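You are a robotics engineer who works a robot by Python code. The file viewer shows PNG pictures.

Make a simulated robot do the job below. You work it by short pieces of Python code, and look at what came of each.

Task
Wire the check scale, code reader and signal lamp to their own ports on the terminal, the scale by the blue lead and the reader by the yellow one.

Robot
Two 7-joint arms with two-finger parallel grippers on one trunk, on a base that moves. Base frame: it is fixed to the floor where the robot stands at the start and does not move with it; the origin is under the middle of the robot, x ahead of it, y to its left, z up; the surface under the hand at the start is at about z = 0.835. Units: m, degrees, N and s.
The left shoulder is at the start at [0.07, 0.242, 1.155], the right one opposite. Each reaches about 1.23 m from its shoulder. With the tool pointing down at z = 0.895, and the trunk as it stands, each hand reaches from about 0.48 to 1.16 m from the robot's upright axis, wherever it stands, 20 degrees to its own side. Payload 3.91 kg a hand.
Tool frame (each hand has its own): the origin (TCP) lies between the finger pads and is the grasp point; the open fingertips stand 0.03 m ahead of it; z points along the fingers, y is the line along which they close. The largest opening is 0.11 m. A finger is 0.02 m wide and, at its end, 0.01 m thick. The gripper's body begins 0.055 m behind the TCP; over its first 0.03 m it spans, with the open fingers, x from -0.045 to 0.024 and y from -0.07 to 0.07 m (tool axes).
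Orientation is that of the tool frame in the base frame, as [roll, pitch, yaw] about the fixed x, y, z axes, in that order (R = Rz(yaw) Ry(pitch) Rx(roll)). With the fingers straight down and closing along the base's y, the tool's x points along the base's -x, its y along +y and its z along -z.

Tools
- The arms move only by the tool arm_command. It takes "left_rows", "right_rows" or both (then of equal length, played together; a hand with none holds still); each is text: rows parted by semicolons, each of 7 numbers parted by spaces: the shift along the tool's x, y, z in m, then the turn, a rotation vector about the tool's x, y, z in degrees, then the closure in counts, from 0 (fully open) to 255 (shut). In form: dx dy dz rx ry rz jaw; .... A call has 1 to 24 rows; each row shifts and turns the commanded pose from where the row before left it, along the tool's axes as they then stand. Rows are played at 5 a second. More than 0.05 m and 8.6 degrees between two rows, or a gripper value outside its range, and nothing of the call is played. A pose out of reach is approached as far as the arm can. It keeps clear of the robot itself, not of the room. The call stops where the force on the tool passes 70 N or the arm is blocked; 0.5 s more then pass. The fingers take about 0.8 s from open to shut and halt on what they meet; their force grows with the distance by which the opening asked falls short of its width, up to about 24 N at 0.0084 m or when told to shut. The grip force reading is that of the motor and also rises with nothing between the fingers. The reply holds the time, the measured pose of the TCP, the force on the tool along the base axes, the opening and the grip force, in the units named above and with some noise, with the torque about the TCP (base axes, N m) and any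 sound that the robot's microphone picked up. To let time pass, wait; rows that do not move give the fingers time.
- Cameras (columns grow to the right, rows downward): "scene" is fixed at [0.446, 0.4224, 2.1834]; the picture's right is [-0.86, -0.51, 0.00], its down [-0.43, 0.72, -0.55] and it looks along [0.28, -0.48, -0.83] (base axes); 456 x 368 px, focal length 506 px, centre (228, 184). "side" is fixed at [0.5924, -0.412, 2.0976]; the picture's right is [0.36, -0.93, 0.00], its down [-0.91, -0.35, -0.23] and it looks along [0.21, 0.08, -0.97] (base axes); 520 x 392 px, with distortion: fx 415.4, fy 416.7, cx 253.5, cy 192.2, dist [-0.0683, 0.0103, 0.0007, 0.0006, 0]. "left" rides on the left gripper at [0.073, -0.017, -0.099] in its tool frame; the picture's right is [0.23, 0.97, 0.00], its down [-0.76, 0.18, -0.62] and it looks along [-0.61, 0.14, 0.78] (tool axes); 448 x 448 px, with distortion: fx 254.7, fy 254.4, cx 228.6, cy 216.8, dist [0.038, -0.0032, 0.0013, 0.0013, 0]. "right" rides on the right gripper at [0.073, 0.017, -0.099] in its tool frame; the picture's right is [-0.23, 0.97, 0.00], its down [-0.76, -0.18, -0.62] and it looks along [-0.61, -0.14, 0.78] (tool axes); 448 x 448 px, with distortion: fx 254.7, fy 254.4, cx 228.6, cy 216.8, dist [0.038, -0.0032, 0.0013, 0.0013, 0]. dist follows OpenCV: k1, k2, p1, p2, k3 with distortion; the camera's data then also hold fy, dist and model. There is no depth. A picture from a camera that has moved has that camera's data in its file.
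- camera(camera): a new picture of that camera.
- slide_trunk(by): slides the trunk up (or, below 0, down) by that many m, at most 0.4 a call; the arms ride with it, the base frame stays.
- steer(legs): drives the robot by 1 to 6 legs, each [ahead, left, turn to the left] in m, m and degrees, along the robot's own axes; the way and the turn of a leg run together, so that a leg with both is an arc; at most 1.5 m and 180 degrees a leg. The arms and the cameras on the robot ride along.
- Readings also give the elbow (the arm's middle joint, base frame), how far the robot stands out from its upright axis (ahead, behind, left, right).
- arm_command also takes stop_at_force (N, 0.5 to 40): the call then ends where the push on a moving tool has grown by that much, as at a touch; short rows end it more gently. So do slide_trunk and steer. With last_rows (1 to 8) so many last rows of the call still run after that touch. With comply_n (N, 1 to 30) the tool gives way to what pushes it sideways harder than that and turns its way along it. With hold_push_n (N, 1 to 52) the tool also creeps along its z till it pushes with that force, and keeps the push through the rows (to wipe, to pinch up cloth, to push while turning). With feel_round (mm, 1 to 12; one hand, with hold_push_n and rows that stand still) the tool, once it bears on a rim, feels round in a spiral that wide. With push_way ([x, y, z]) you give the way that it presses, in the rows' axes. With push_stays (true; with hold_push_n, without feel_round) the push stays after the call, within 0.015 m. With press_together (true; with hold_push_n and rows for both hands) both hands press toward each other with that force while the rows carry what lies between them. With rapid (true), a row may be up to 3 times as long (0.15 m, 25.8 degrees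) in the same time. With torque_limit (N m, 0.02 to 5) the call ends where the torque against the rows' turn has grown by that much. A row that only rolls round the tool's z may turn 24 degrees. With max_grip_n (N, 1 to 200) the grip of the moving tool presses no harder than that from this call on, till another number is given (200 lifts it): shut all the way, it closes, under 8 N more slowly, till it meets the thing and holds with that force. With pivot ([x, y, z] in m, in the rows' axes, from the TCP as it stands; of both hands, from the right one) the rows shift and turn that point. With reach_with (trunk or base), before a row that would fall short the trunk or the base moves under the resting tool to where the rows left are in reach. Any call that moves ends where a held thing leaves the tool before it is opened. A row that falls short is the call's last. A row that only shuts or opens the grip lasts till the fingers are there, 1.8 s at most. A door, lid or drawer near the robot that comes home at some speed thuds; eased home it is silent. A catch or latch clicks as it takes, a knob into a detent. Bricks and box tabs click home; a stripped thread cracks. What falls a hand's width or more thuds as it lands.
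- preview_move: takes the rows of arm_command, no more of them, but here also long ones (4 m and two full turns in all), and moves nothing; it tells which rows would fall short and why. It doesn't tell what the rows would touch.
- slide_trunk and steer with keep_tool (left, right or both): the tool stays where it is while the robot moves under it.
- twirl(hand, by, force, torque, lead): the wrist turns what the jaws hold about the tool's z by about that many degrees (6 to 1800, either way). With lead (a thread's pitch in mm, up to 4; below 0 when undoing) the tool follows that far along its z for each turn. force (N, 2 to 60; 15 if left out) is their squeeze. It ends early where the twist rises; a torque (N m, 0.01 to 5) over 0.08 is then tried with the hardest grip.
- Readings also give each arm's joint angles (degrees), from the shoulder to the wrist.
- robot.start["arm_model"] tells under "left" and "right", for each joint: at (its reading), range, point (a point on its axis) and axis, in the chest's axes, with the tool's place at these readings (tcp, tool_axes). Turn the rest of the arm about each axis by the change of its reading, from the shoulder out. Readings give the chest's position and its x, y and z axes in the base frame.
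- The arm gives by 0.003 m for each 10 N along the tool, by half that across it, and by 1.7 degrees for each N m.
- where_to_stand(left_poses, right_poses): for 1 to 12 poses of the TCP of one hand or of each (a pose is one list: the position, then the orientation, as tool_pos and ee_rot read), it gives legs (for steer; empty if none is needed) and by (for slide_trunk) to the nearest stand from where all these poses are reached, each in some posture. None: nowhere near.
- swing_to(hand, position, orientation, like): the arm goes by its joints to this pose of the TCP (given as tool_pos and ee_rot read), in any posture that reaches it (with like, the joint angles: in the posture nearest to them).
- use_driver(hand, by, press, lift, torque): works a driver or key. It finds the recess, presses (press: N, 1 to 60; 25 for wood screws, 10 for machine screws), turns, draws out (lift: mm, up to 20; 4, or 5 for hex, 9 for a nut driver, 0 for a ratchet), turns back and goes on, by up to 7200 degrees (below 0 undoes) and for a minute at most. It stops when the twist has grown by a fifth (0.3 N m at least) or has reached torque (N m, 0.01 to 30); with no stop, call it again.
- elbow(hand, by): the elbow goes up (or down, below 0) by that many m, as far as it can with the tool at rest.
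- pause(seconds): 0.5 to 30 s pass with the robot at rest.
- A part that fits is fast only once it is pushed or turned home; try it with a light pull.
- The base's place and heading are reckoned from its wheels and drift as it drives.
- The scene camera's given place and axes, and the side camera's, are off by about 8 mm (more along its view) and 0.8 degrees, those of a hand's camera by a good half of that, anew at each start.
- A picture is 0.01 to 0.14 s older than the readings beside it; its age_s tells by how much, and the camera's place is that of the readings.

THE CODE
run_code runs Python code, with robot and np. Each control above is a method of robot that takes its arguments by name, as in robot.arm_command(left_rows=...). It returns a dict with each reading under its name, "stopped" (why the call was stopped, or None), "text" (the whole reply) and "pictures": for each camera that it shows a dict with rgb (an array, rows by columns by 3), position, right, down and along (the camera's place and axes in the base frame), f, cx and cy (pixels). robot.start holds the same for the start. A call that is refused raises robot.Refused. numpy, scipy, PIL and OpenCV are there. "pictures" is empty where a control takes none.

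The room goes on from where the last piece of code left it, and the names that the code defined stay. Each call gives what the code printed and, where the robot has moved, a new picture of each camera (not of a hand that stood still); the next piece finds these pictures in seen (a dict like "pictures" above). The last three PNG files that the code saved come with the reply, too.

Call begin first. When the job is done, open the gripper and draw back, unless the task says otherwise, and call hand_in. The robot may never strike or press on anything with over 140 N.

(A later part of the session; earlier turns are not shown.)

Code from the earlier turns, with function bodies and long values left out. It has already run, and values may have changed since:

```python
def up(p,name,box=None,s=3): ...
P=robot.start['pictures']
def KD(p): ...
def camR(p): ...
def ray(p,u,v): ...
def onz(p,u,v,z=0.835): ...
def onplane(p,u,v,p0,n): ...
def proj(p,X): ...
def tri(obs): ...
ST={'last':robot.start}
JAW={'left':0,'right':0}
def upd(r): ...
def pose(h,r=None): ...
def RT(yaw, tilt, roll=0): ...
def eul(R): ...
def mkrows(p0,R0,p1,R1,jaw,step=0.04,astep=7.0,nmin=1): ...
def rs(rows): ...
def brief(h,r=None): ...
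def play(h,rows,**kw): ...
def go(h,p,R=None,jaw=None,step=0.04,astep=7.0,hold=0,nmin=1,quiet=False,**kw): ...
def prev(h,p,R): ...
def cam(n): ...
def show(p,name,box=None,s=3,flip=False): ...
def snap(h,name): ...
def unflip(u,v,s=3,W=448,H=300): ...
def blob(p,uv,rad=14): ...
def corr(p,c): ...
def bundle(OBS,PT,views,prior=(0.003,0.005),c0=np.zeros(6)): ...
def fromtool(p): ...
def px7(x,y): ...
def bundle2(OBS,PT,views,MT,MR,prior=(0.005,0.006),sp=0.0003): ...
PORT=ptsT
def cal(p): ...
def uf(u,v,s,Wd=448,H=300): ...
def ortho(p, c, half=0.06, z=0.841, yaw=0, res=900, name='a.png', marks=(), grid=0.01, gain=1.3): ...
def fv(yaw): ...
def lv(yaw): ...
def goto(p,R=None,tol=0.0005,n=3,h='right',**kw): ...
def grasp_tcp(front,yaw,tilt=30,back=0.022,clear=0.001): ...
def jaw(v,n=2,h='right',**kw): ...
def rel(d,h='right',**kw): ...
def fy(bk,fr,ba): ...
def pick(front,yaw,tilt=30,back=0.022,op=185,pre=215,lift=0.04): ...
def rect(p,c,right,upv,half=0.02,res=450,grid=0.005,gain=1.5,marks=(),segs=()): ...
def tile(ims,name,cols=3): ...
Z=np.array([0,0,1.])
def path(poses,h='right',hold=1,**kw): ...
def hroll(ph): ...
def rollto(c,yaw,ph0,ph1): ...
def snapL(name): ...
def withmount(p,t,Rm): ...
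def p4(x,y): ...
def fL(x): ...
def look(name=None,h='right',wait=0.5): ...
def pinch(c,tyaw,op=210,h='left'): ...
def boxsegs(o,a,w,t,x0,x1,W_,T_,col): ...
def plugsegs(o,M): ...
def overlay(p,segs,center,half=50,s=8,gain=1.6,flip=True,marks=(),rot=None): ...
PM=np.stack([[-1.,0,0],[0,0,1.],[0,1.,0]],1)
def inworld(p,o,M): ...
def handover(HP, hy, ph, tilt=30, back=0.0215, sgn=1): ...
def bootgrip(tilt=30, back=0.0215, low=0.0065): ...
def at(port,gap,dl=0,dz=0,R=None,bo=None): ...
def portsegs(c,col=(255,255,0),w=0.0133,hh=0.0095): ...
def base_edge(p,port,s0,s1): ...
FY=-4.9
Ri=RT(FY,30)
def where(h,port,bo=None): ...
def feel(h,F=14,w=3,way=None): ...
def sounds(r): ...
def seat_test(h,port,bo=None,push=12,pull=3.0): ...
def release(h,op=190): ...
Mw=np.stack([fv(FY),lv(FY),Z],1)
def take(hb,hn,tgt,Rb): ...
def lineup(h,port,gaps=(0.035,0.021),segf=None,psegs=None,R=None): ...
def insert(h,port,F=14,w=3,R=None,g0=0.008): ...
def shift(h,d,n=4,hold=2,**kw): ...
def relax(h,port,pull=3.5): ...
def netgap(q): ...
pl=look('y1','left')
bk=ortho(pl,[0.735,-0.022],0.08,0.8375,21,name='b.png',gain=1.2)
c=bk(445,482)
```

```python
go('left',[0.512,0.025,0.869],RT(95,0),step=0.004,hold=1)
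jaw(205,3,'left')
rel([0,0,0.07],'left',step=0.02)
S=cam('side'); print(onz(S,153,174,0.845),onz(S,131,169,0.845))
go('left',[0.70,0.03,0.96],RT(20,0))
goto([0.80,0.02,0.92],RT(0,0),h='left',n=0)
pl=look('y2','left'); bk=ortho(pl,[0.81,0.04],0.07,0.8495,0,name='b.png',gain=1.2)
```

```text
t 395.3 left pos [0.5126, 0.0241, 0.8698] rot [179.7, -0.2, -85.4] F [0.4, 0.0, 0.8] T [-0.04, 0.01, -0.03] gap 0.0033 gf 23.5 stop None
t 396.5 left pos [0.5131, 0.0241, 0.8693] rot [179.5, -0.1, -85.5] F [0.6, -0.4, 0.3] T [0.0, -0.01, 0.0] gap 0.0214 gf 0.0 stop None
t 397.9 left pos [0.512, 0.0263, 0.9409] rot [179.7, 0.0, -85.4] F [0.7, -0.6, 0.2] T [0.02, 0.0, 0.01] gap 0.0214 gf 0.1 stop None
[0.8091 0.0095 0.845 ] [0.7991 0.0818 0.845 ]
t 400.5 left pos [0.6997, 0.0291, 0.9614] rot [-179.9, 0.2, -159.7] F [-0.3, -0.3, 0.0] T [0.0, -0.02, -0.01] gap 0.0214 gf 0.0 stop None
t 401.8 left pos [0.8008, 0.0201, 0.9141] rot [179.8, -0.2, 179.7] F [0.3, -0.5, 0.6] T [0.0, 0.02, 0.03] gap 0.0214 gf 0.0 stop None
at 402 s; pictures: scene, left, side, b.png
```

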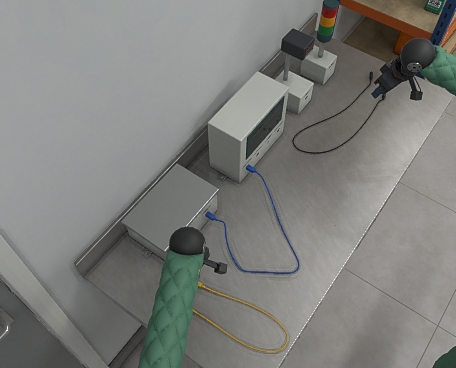

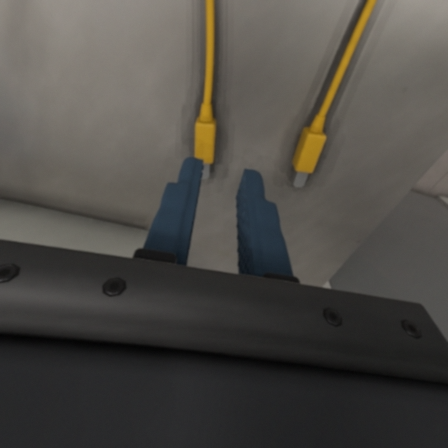

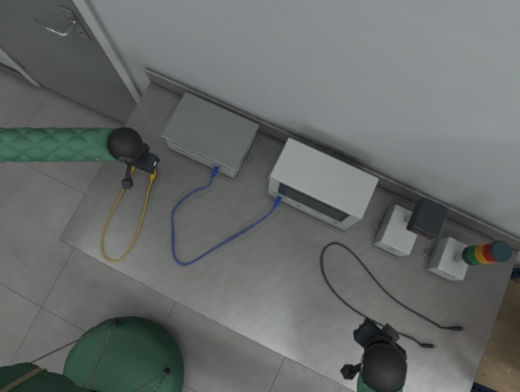

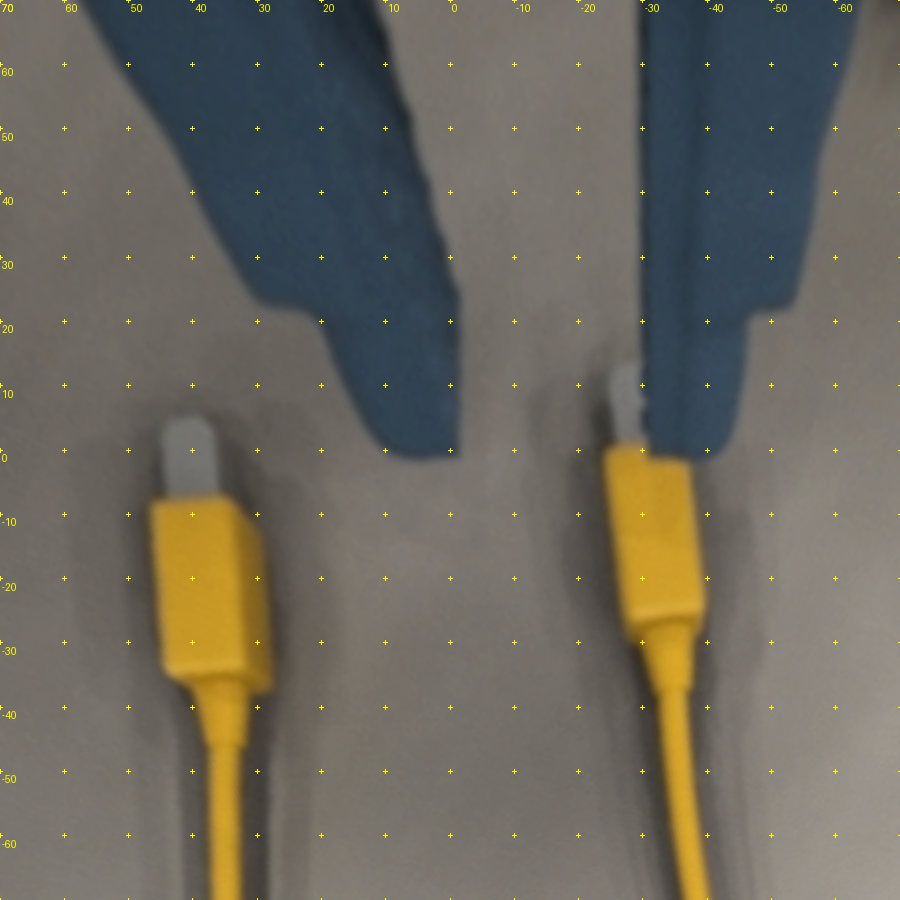

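```python
fr=bk(646,447)
JAW['left']=200
goto([fr[0]+0.012,fr[1]+0.001,0.90],RT(6,0),h='left',n=1,step=0.01,stop_at_force=4)
pl=look('y3','left'); bk=ortho(pl,fr,0.04,0.8495,6,name='b.png',gain=1.2,marks=[fr])
```

```text
t 404.7 left pos [0.8227, 0.009, 0.9008] rot [-179.9, -0.2, -173.9] F [0.6, 0.4, -0.2] T [0.0, -0.02, 0.02] gap 0.0234 gf 0.2 stop None
at 405 s; pictures: scene, left, side, b.png
```

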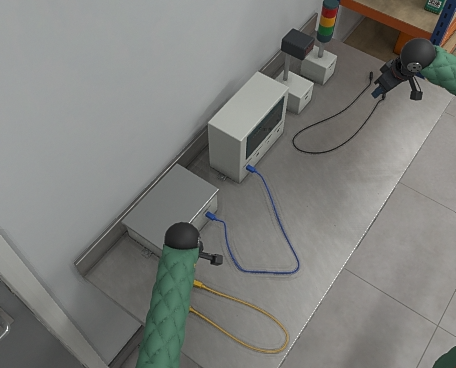

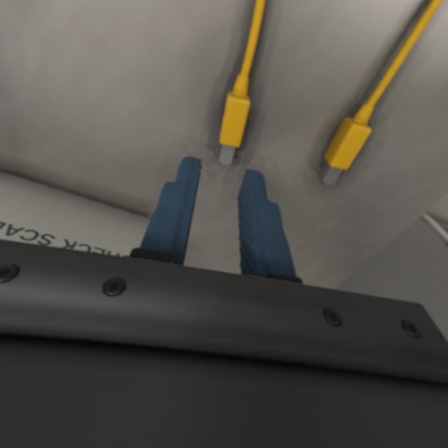

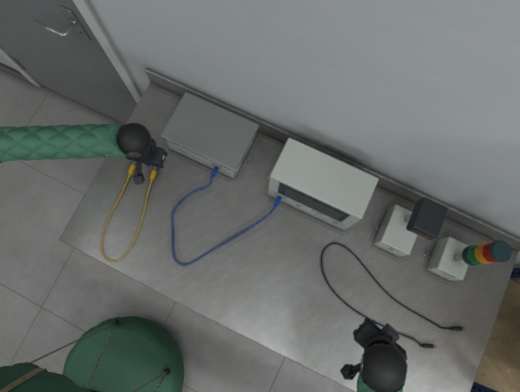

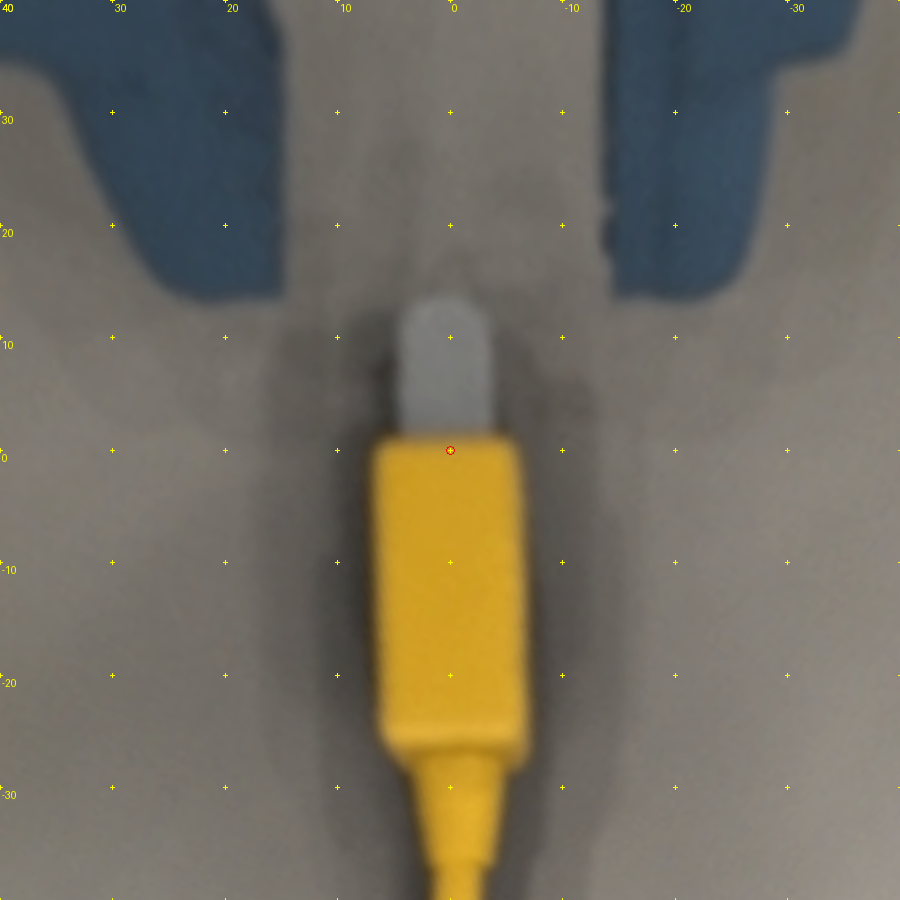

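```python
front,yaw,L=fy(bk,(446,438),(453,742)); print(front,yaw,L)
c=front+0.0124*fv(yaw)
ok=pinch(c,yaw,op=212,h='left')
if ok:
    rel([-0.01,0,0.04],'left',step=0.01,hold=1)
    PO=np.array([0.0122,0,0.0233])
    p=look('y4','left'); o,M=inworld(p,PO,PM)
    overlay(p,plugsegs(o,M),o-M[:,0]*0.012,55,gain=1.2).save('a.png')
    BO,BM=bootgrip(30,0.021,0.009)
    HP=np.array([0.72,-0.30,0.99]); Rn,Rb=handover(HP,0,-50,sgn=-1)
    prev('left',HP-Rn@PO,Rn); prev('right',HP-Rb@BO,Rb)
```

```text
[0.8115 0.01   0.8495] 7.319077615508496 0.027029385015589876
t 406.6 left pos [0.8237, 0.0105, 0.8912] rot [180.0, 0.1, -172.9] F [0.6, -0.3, 0.4] T [-0.02, 0.01, 0.04] gap 0.0185 gf 0.0 stop None
t 408.9 left pos [0.8245, 0.0104, 0.8781] rot [-179.9, 0.2, -173.1] F [0.1, -0.2, -0.4] T [-0.01, -0.02, -0.04] gap 0.0185 gf 0.1 stop None
t 411.8 left pos [0.8224, 0.0117, 0.8656] rot [179.7, -0.1, -172.6] F [0.2, -0.6, -0.8] T [0.0, 0.0, -0.02] gap 0.0185 gf 0.1 stop stopped in row 12 (left hand): the force on the tool changed by as much as was asked; the commanded pose now lies on the row's line, as far along as the tool got
t 412.2 left pos [0.8252, 0.0111, 0.8655] rot [-179.8, 0.1, -172.5] F [0.5, -0.5, 0.6] T [0.02, 0.0, 0.0] gap 0.0185 gf 0.0 stop None
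t 413.6 left pos [0.8248, 0.0114, 0.8654] rot [-179.9, 0.1, -172.4] F [0.1, 0.1, -0.2] T [-0.01, 0.0, 0.02] gap 0.0069 gf 23.9 stop None
t 415.0 left pos [0.8146, 0.0117, 0.9067] rot [-179.9, 0.1, -172.5] F [-0.3, -0.5, -0.1] T [0.04, 0.0, -0.03] gap 0.0069 gf 24.4 stop None
every row is in reach
every row is in reach
at 416 s; pictures: scene, left, side, a.png
```

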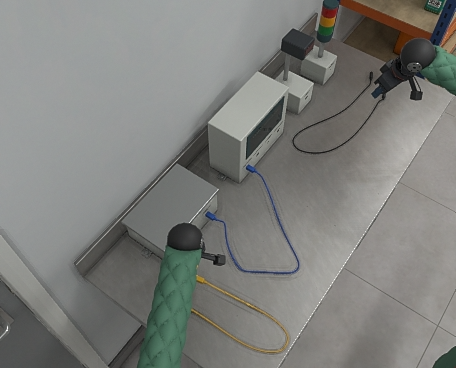

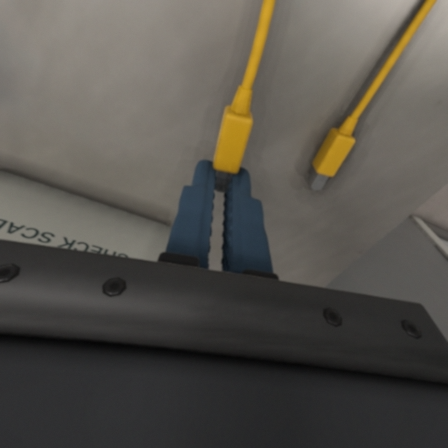

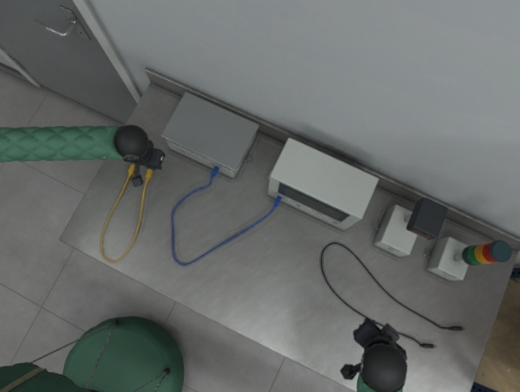

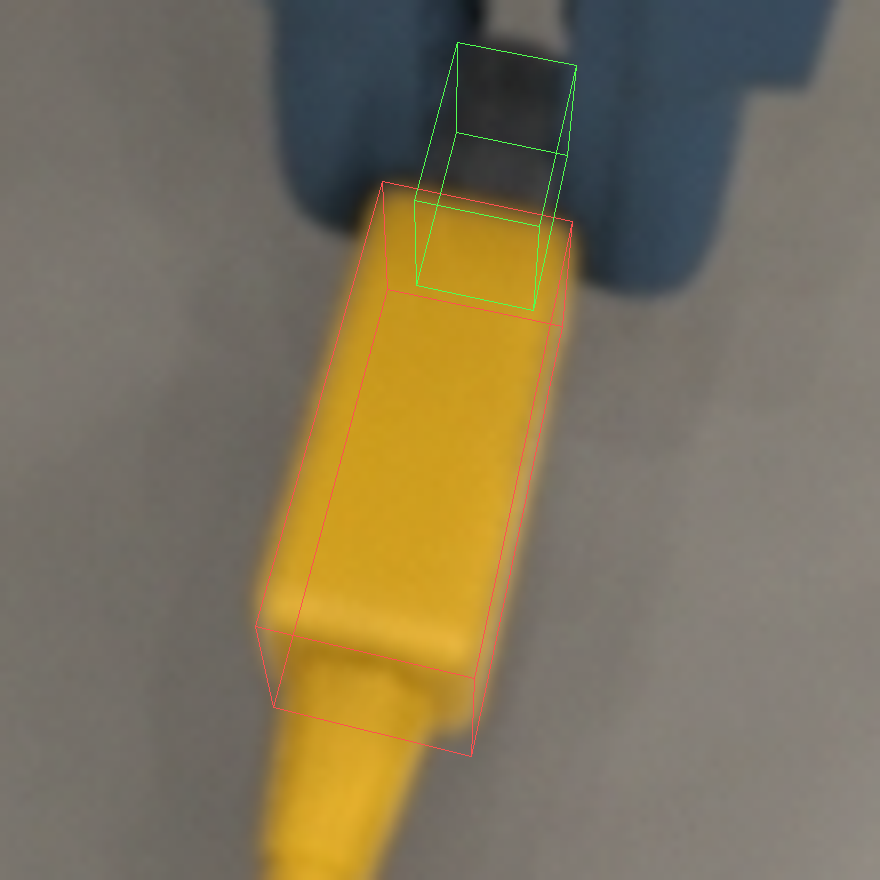

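```python
HP=np.array([0.72,-0.32,0.99]); Rn,Rb=handover(HP,-10,-50,sgn=-1)
prev('left',HP-Rn@PO,Rn); prev('right',HP-Rb@BO,Rb)
go('left',[0.76,-0.04,1.0],RT(0,0,-10),step=0.015,astep=4)
goto(HP-Rn@PO,Rn,h='left',step=0.015,astep=4,n=1)
JAW['right']=180
go('right',HP-Rb@BO-Rb[:,2]*0.12,Rb)
goto(HP-Rb@BO-Rb[:,2]*0.035,Rb,n=1,step=0.02)
pl=look('h0','left'); pr=look('h1','right'); o,M=inworld(pl,PO,PM)
tile([overlay(q,plugsegs(o,M),o-M[:,0]*0.012,45,7,gain=1.2) for q in (pl,pr)],'a.png')
```

```text
every row is in reach
every row is in reach
t 417.6 left pos [0.7594, -0.0385, 0.9976] rot [-169.6, -0.3, 179.9] F [-0.3, 0.2, 0.6] T [-0.03, 0.02, 0.0] gap 0.0069 gf 23.9 stop None
t 422.5 left pos [0.7364, -0.3065, 1.005] rot [-129.7, -0.1, 169.9] F [-0.3, -0.1, 0.8] T [0.02, -0.02, -0.04] gap 0.0069 gf 24.5 stop None
t 424.7 right pos [0.6176, -0.3835, 1.0846] rot [136.0, 22.2, 149.6] F [0.5, -0.3, -0.3] T [-0.03, -0.01, 0.0] gap 0.0318 gf 0.0 stop None
t 427.2 right pos [0.6699, -0.346, 1.0302] rot [136.2, 22.4, 149.9] F [-0.4, 0.8, 0.0] T [0.01, 0.01, -0.03] gap 0.0318 gf 0.1 stop None
at 428 s; pictures: scene, right, left, side, a.png
```

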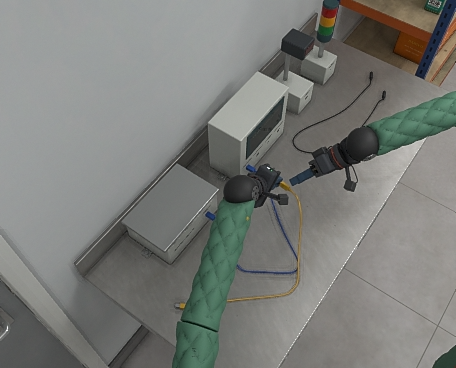

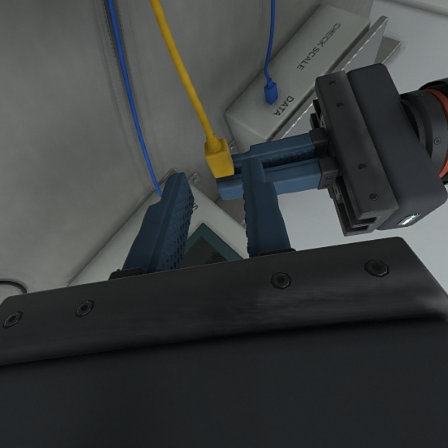

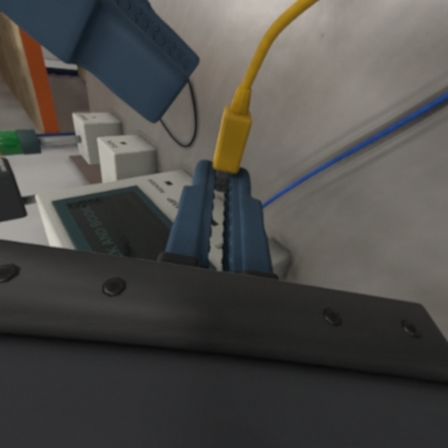

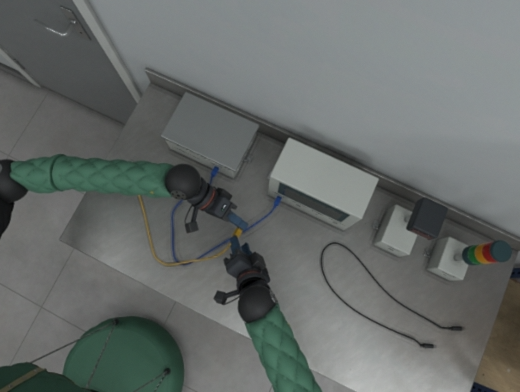

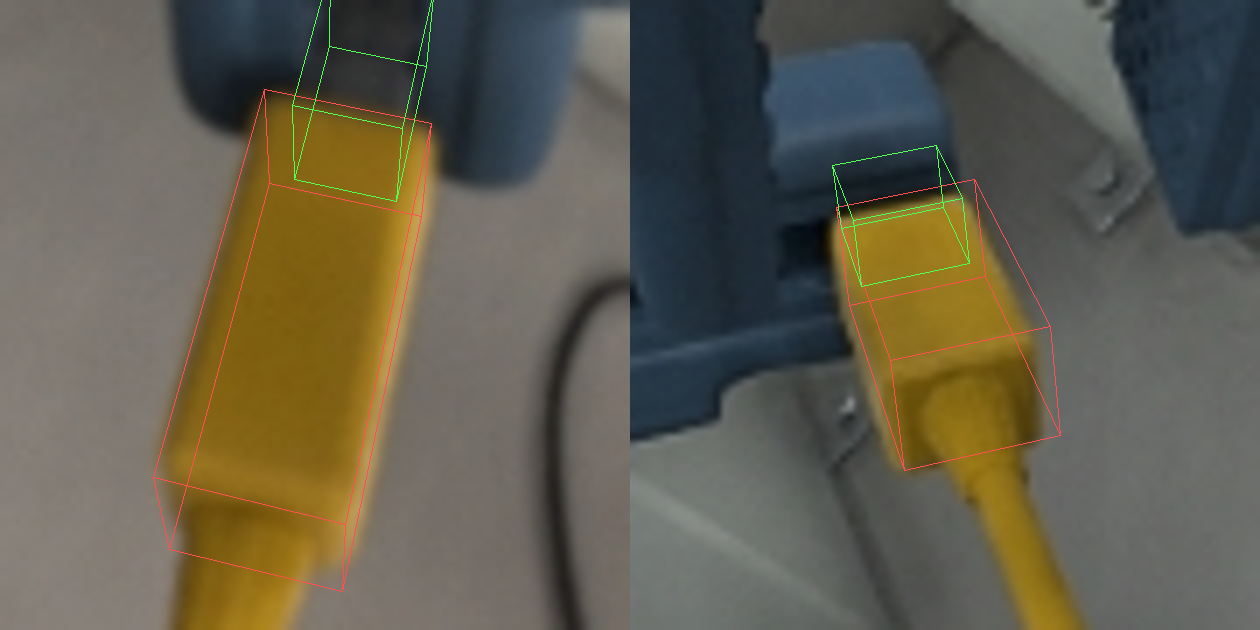

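```python
ok=take('right','left',o+0.001*Rb[:,1]-Rb@BO-0.0005*(Rb@BM[:,2]),Rb)
pl=look('h5','left'); pr=look('h6','right'); ol,Ml=inworld(pr,BO,BM)
tile([overlay(q,plugsegs(ol,Ml),ol-Ml[:,0]*0.005,40,8,gain=1.3) for q in (pr,pl)],'a.png',2); brief('right')
```

```text
t 429.7 right pos [0.6856, -0.3362, 1.0143] rot [135.7, 22.6, 149.6] F [-0.4, 0.8, -0.1] T [0.02, 0.01, -0.01] gap 0.0279 gf 0.1 stop None
t 433.0 right pos [0.692, -0.3294, 1.0054] rot [136.4, 22.5, 149.9] F [-0.6, -0.6, -0.7] T [-0.01, -0.02, -0.03] gap 0.0279 gf 0.0 stop None
t 434.0 right pos [0.6924, -0.3291, 1.0058] rot [136.3, 22.7, 149.9] F [0.0, 0.2, 0.2] T [-0.02, 0.01, 0.04] gap 0.0189 gf 0.1 stop None
t 435.6 right pos [0.6922, -0.329, 1.0053] rot [136.2, 22.7, 149.8] F [-0.2, 0.0, 2.7] T [0.05, -0.07, -0.06] gap 0.0138 gf 23.8 stop None
t 435.6 left pos [0.7365, -0.3067, 1.0048] rot [-129.7, 0.0, 169.9] F [1.5, 1.3, -2.4] T [-0.01, -0.02, 0.01] gap 0.0069 gf 23.6 stop None
t 436.6 left pos [0.7354, -0.3066, 1.0049] rot [-129.7, -0.1, 169.9] F [-0.2, 0.4, -0.2] T [0.03, 0.02, 0.04] gap 0.0192 gf 0.2 stop None
t 437.8 left pos [0.7497, -0.2858, 1.0249] rot [-129.7, -0.1, 169.9] F [0.1, 0.3, 0.7] T [0.01, 0.03, 0.03] gap 0.0192 gf 0.0 stop None
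t 438.8 right pos [0.6908, -0.3293, 1.005] rot [136.2, 22.7, 149.8] F [1.0, 0.2, -0.2] T [-0.02, -0.01, -0.01] gap 0.0138 gf 24.2 stop None
at 439 s; pictures: scene, right, left, side, a.png
```

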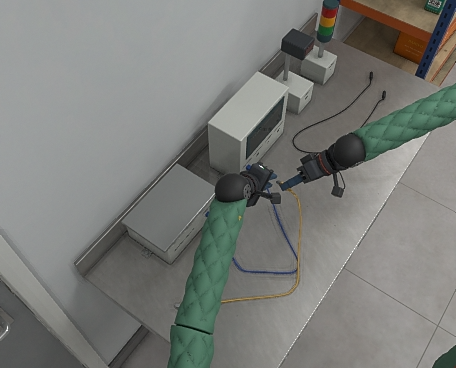

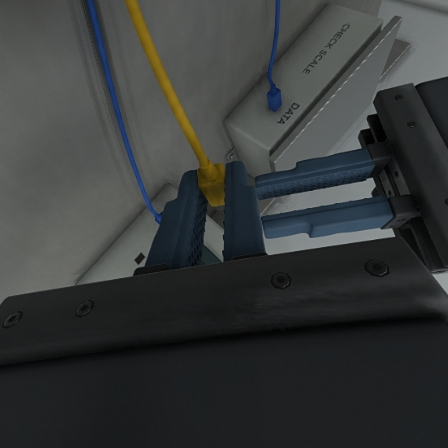

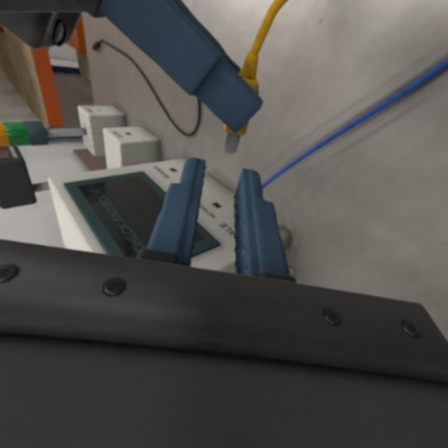

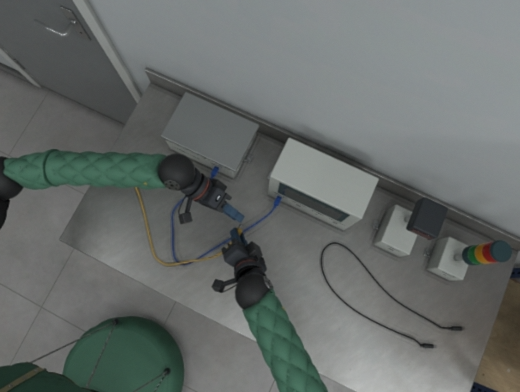

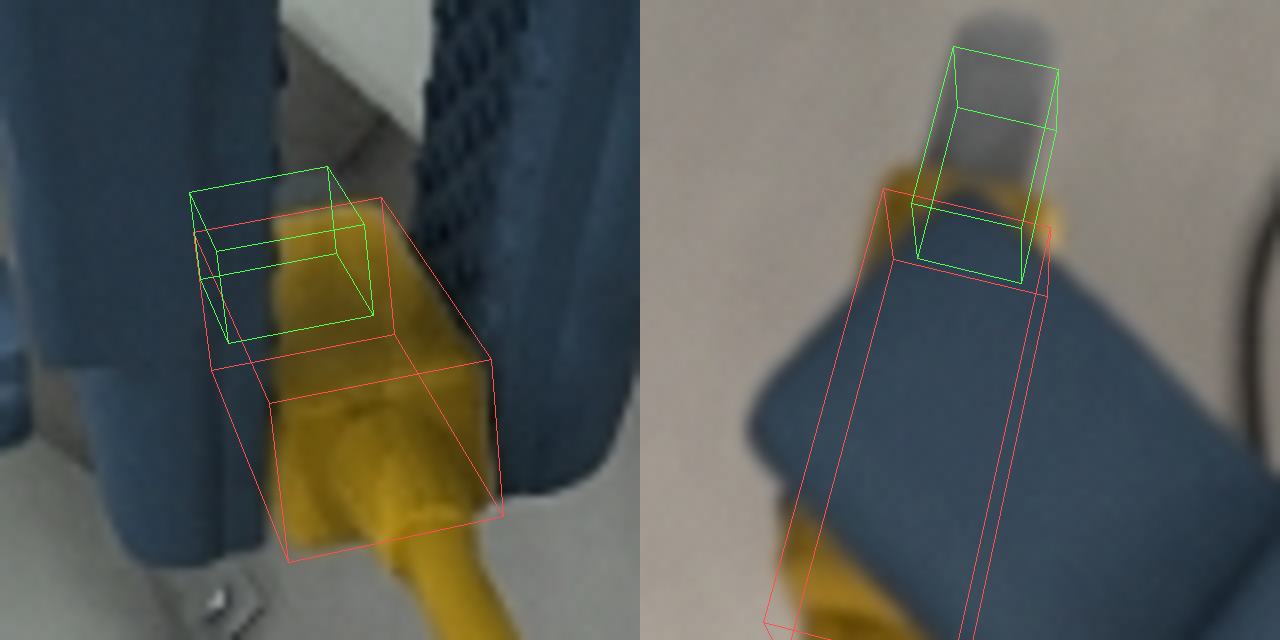

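```python
BO=BO+BM[:,0]*0.0008
go('left',[0.72,-0.12,1.10],RT(-10,0,-30))
go('left',[0.62,0.22,1.12],RT(0,0,0))
go('right',at(PORT['rD'],0.17,0.22,0.11),RT(-15,30,10),step=0.012,astep=4,hold=1)
show(cam('scene'),'b.png',(130,80,400,340),3)
r=go('right',at(PORT['rD'],0.13,0.0,0.08),Ri,step=0.01,astep=4,hold=1,stop_at_force=6)
show(cam('scene'),'c.png',(130,80,400,340),3)
```

```text
t 440.2 left pos [0.7222, -0.1191, 1.1028] rot [-150.3, 0.3, 170.0] F [-0.1, -0.1, -0.3] T [0.0, -0.03, -0.03] gap 0.0192 gf 0.1 stop None
t 442.5 left pos [0.6191, 0.221, 1.1188] rot [-179.7, 0.0, 179.8] F [-0.5, -1.4, 0.4] T [0.0, 0.02, 0.01] gap 0.0192 gf 0.1 stop None
t 446.4 right pos [0.6618, -0.509, 1.0123] rot [168.5, 29.3, 159.2] F [0.5, 0.7, 0.3] T [0.0, -0.04, -0.02] gap 0.0138 gf 24.4 stop None
t 456.1 right pos [0.6801, -0.7364, 0.9849] rot [-180.0, 30.0, 175.1] F [1.1, -0.4, -0.6] T [-0.01, 0.0, -0.05] gap 0.0138 gf 23.9 stop None
at 456 s; pictures: scene, right, left, side, b.png, c.png
```

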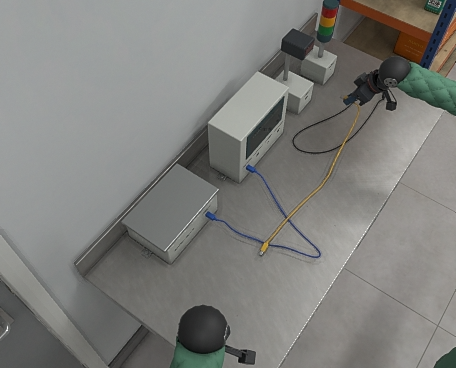

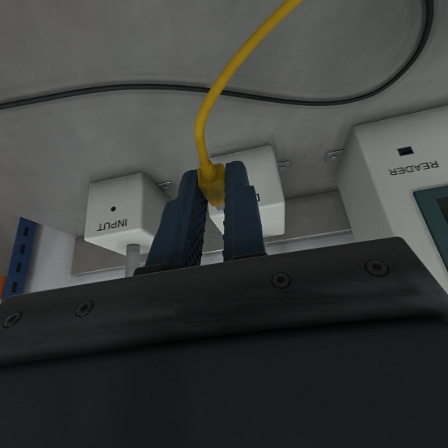

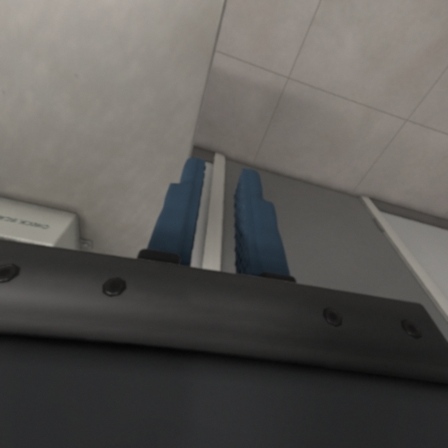

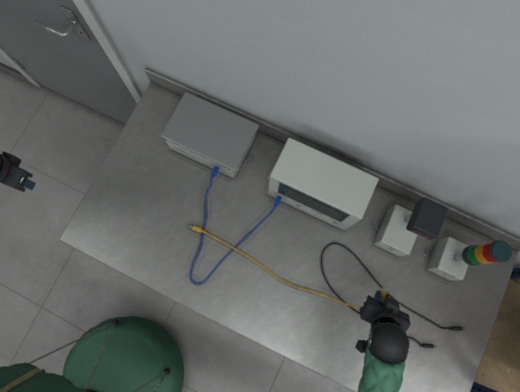

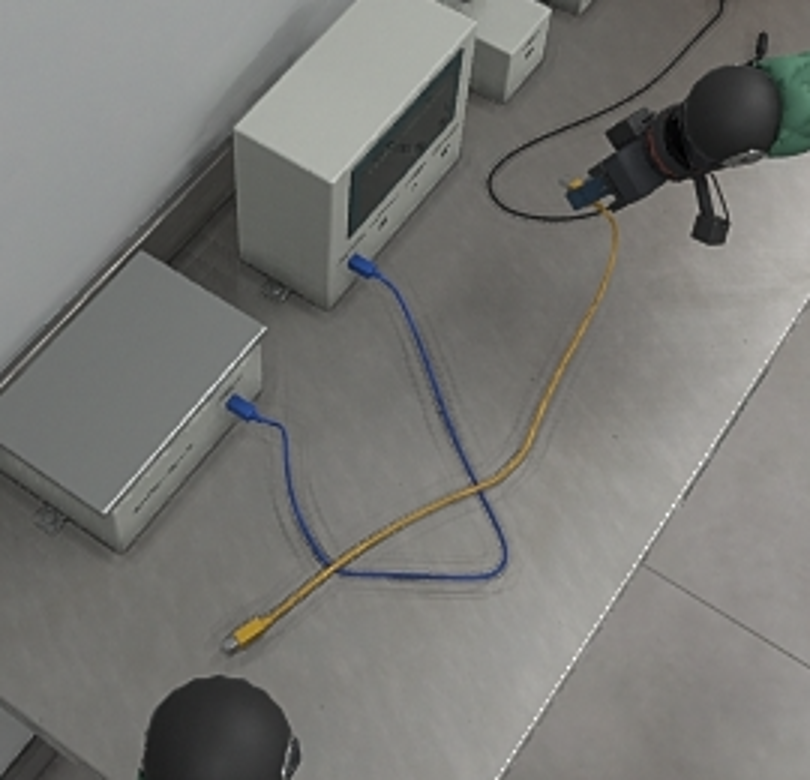

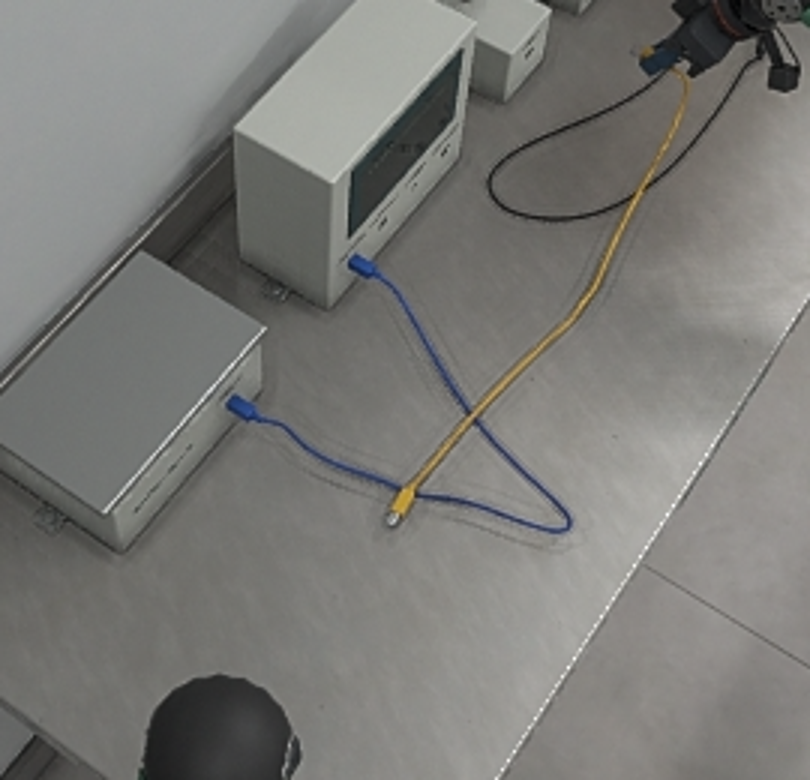

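```python
r=go('right',at(PORT['rD'],0.065,0.0,0.005),Ri,step=0.01,hold=1,stop_at_force=5)
lineup('right',PORT['rD'],gaps=(0.04,0.023)); print(ST['last']['right_joint angles'])
```

```text
t 461.4 right pos [0.7452, -0.7417, 0.9082] rot [179.8, 30.1, 175.2] F [0.5, -1.1, -0.3] T [-0.03, 0.0, 0.0] gap 0.0138 gf 24.1 stop None
t 464.5 right pos [0.7712, -0.7423, 0.9039] rot [179.8, 30.0, 174.6] F [0.6, 1.2, -0.7] T [-0.01, 0.03, 0.02] gap 0.0138 gf 24.7 stop None
   gap 39.1  left -0.4  up -0.2 mm  F(f,l,u) [ 0.7 -0.6 -0.9]
t 467.8 right pos [0.7876, -0.7448, 0.9029] rot [-179.9, 30.1, 175.2] F [0.8, 1.1, -0.4] T [0.0, -0.04, 0.0] gap 0.0138 gf 24.0 stop None
   gap 22.6  left -1.3  up -1.1 mm  F(f,l,u) [-0.4  0.3  0.8]
[-42.0, 110.1, 17.1, 89.5, 96.9, -34.6, 17.3]
at 468 s; pictures: scene, right, side, a.png
```

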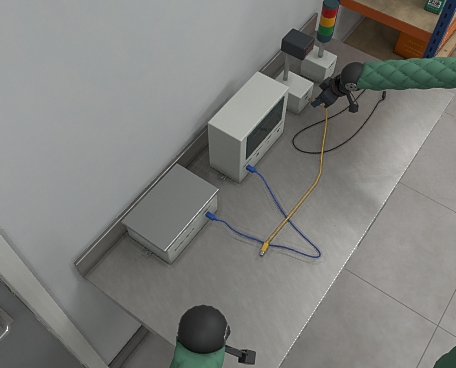

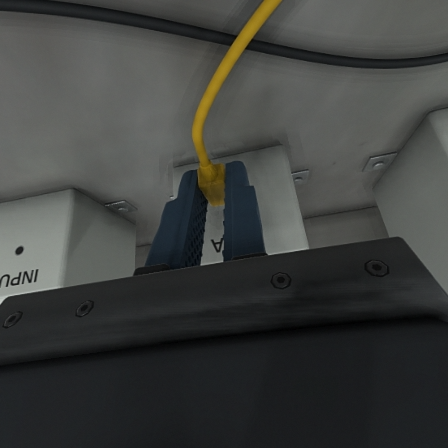

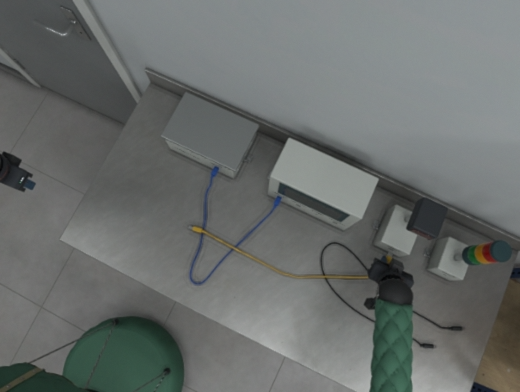

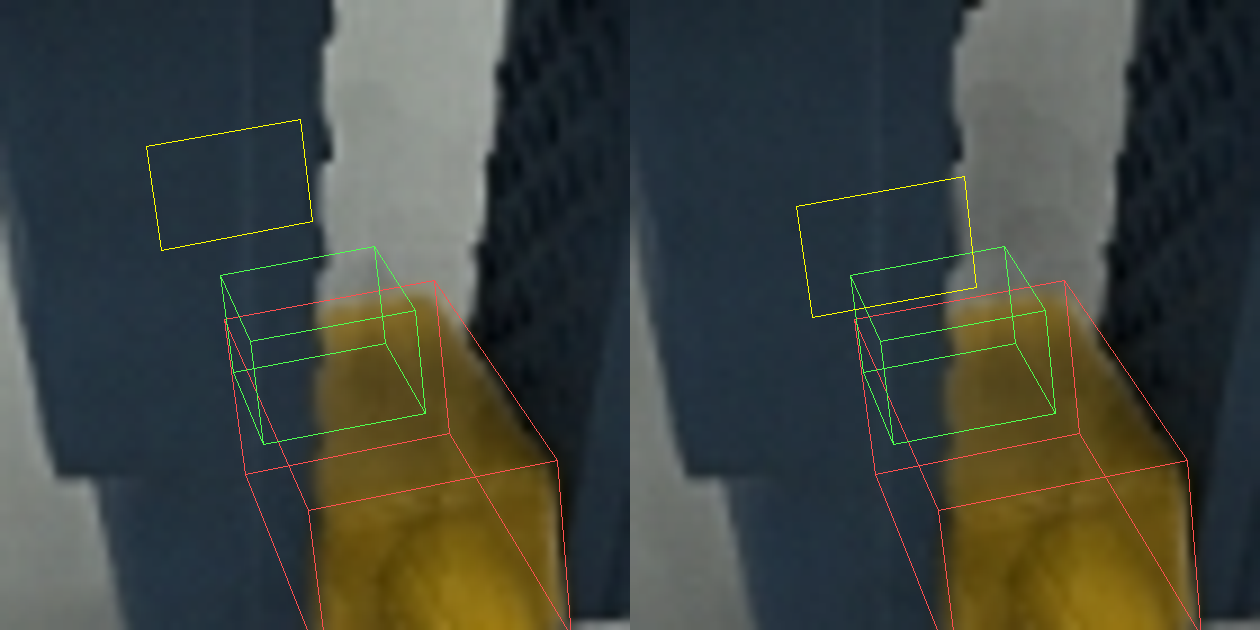

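```python
def peek(h,port,gap=0.03,dl=0.011,dz=-0.004,segf=None,psegs=None,name='a.png'):
    goto(at(port,gap,dl,dz),Ri,h=h,step=0.006,n=0,stop_at_force=4)
    q=look('pk',h); where(h,port)
    im=rect(q,port,-lv(FY),Z,0.015,res=600,gain=1.2,segs=(psegs or portsegs)(port)); im.save(name); return q
q=peek('right',PORT['rD'])
```

```text
t 469.5 right pos [0.7814, -0.7324, 0.9004] rot [179.7, 29.9, 174.7] F [0.4, 0.0, -0.1] T [-0.01, -0.03, 0.0] gap 0.0138 gf 23.9 stop None
   gap 29.9  left 10.5  up -3.6 mm  F(f,l,u) [ 0.3 -0.3 -0.3]
at 470 s; pictures: scene, right, side, a.png
```

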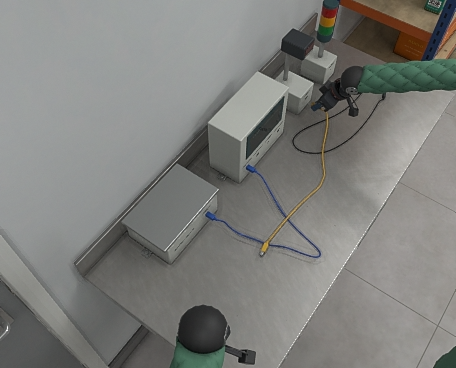

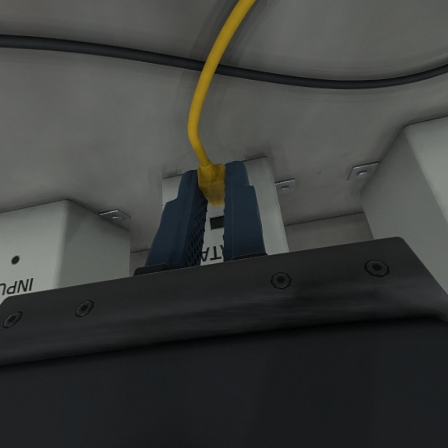

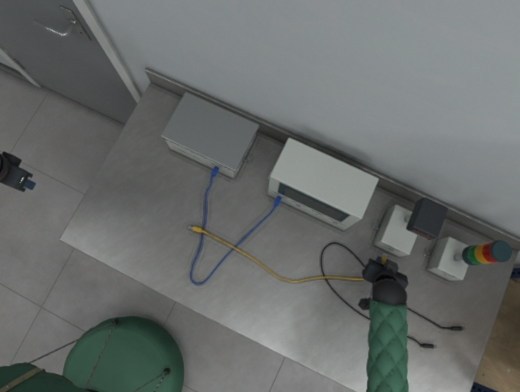

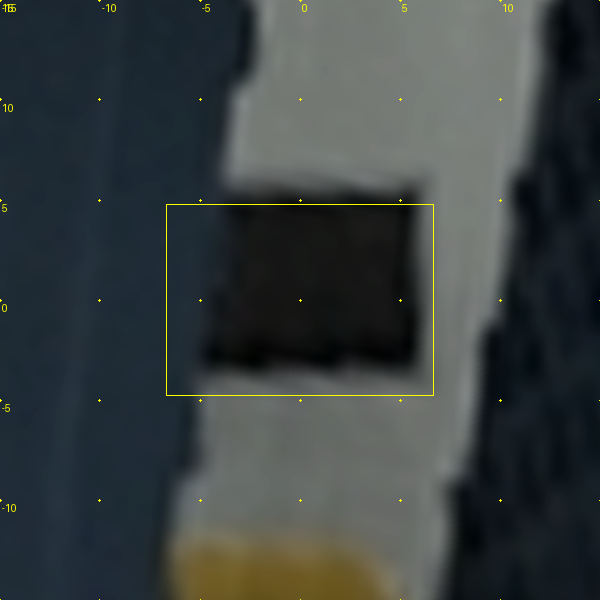

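```python
PORT['rD']=PORT['rD']+Z*0.001+lv(FY)*0.0006
goto(at(PORT['rD'],0.021),Ri,step=0.004,n=2,stop_at_force=4); where('right',PORT['rD'])
r=insert('right',PORT['rD'],F=16)
pr=look('i4'); ol,Ml=inworld(pr,BO,BM)
overlay(pr,plugsegs(ol,Ml)+portsegs(PORT['rD']),ol+Ml[:,0]*0.002,35,9,gain=1.3).save('a.png')
```

```text
t 472.8 right pos [0.7889, -0.7429, 0.9062] rot [180.0, 30.0, 174.9] F [-0.3, -0.3, -0.6] T [0.0, -0.02, -0.03] gap 0.0138 gf 24.0 stop None
   gap 21.5  left -0.0  up 1.1 mm  F(f,l,u) [-0.3 -0.3 -0.6]
t 475.3 right pos [0.7976, -0.7435, 0.9047] rot [179.8, 30.3, 174.9] F [-0.1, 2.4, 2.7] T [0.05, -0.1, 0.07] gap 0.0138 gf 23.7 stop stopped in row 10 (right hand): the force on the tool changed by as much as was asked; the commanded pose now lies on the row's line, as far along as the tool got
   gap 12.7  left 0.2  up -0.2 mm  F(f,l,u) [-0.3  2.4  2.7]
t 478.9 right pos [0.8109, -0.7434, 0.9077] rot [179.9, 26.2, 174.7] F [-3.7, -0.1, 2.1] T [0.06, -0.04, 0.04] gap 0.0138 gf 24.0 stop stopped in row 4 (right hand): it sank and bears again, or is held from two sides; the commanded pose is now the measured one
["right joints allow a turn about the tool's z of: [190.0, -180.0]", 'the right tool went since the first touch: [0.0105, -0.0004, 0.0024]', 'heard: snap', 'stopped in row 4 (right hand): it sank and bears again, or is held from two sides; the commanded pose is now the measured one']
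   gap 1.0  left 1.3  up 0.8 mm  F(f,l,u) [-3.7 -0.4  2.1]
at 479 s; pictures: scene, right, side, a.png
```

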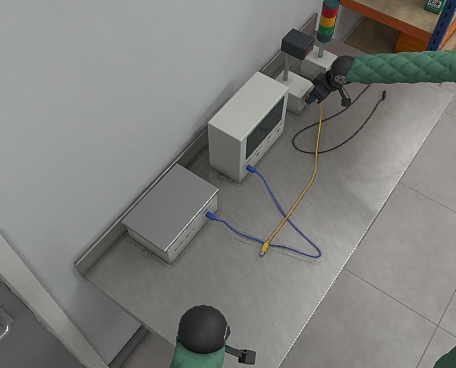

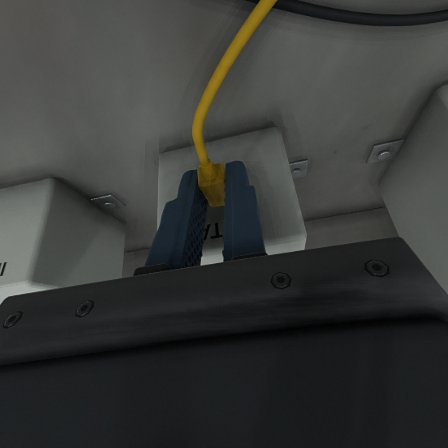

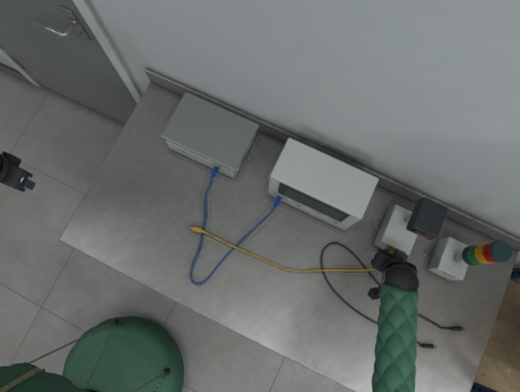

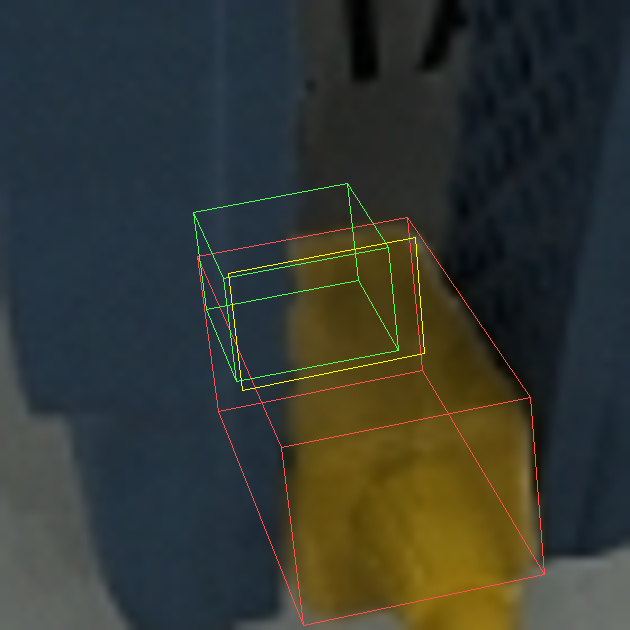

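```python
def tug(h,port,pull=2.5):
    for i in range(5):
        r=shift(h,-fv(FY)*0.0007,n=2,hold=3); where(h,port)
        if sounds(r): print(sounds(r))
        if np.dot(r[h+'_contact_force'],fv(FY))>pull: break
    r=shift(h,fv(FY)*0.001,n=2); where(h,port)
tug('right',PORT['rD'])
release('right')
JAW['right']=60
go('right',[0.745,-0.79,0.935],RT(35,20),hold=1)
pr=look('c2')
tile([overlay(pr,[],PORT['rD']-fv(FY)*0.01,45,7,gain=1.4),overlay(pr,plugsegs(PORT['rD']-fv(FY)*0.002,Mw)[:12],PORT['rD']-fv(FY)*0.01,45,7,gain=1.4)],'a.png')
JAW['right']=185
go('right',[0.64,-0.66,1.08],RT(-10,25,20))
S=cam('side'); a=onz(S,192,228,0.845); b=onz(S,203,230.5,0.845); print(a,b)
JAW['left']=200
go('left',[0.67,0.0,1.02],RT(50,0))
goto([a[0],a[1],0.92],RT(80,0),h='left',n=0)
pl=look('y5','left'); bk=ortho(pl,a,0.05,0.8495,80,name='b.png',gain=1.2)
print(ST['last']['left_joint angles'])
```

```text
gap 1.0  left 1.3  up 0.8 mm  F(f,l,u) [-3.7 -0.3  3.7]
   gap 1.1  left 1.3  up 0.8 mm  F(f,l,u) [-1.1  1.8  2.9]
   gap 1.0  left 1.4  up 0.8 mm  F(f,l,u) [ 4.1 -2.   1.9]
   gap 1.0  left 1.3  up 0.9 mm  F(f,l,u) [ 1.7 -2.1  1.4]
t 484.8 right pos [0.8091, -0.7431, 0.9072] rot [179.8, 26.4, 174.5] F [0.7, 0.5, -0.1] T [0.02, 0.02, -0.01] gap 0.0279 gf 0.0 stop None
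t 486.2 right pos [0.7991, -0.7429, 0.931] rot [179.8, 26.5, 174.5] F [0.4, -0.5, 0.0] T [-0.02, 0.0, -0.01] gap 0.0279 gf 0.1 stop None
t 487.6 right pos [0.7618, -0.7379, 0.9781] rot [-180.0, 26.1, 174.6] F [-0.3, 0.2, 0.0] T [-0.04, 0.0, -0.01] gap 0.0279 gf 0.2 stop None
t 489.3 right pos [0.7439, -0.7882, 0.9359] rot [179.8, 20.3, -145.0] F [-0.2, -0.3, -1.6] T [-0.01, -0.01, -0.01] gap 0.0839 gf 0.1 stop None
t 491.9 right pos [0.6383, -0.6594, 1.0798] rot [158.7, 23.4, 161.3] F [-0.5, 0.2, 0.0] T [0.01, 0.03, -0.02] gap 0.0297 gf 0.0 stop None
[ 0.6963 -0.1718  0.845 ] [ 0.7013 -0.206   0.845 ]
t 494.0 left pos [0.6681, 0.0007, 1.0192] rot [179.8, -0.3, -130.1] F [-0.2, 0.6, -0.2] T [-0.04, 0.02, -0.03] gap 0.0239 gf 0.0 stop None
t 496.2 left pos [0.7005, -0.172, 0.9202] rot [-179.6, 0.2, -99.9] F [-0.8, 0.3, 0.5] T [0.03, 0.01, 0.0] gap 0.0239 gf 0.0 stop None
[90.8, 12.7, -94.9, 97.2, -90.8, 84.9, -15.3]
at 497 s; pictures: scene, right, left, side, a.png, b.png
```

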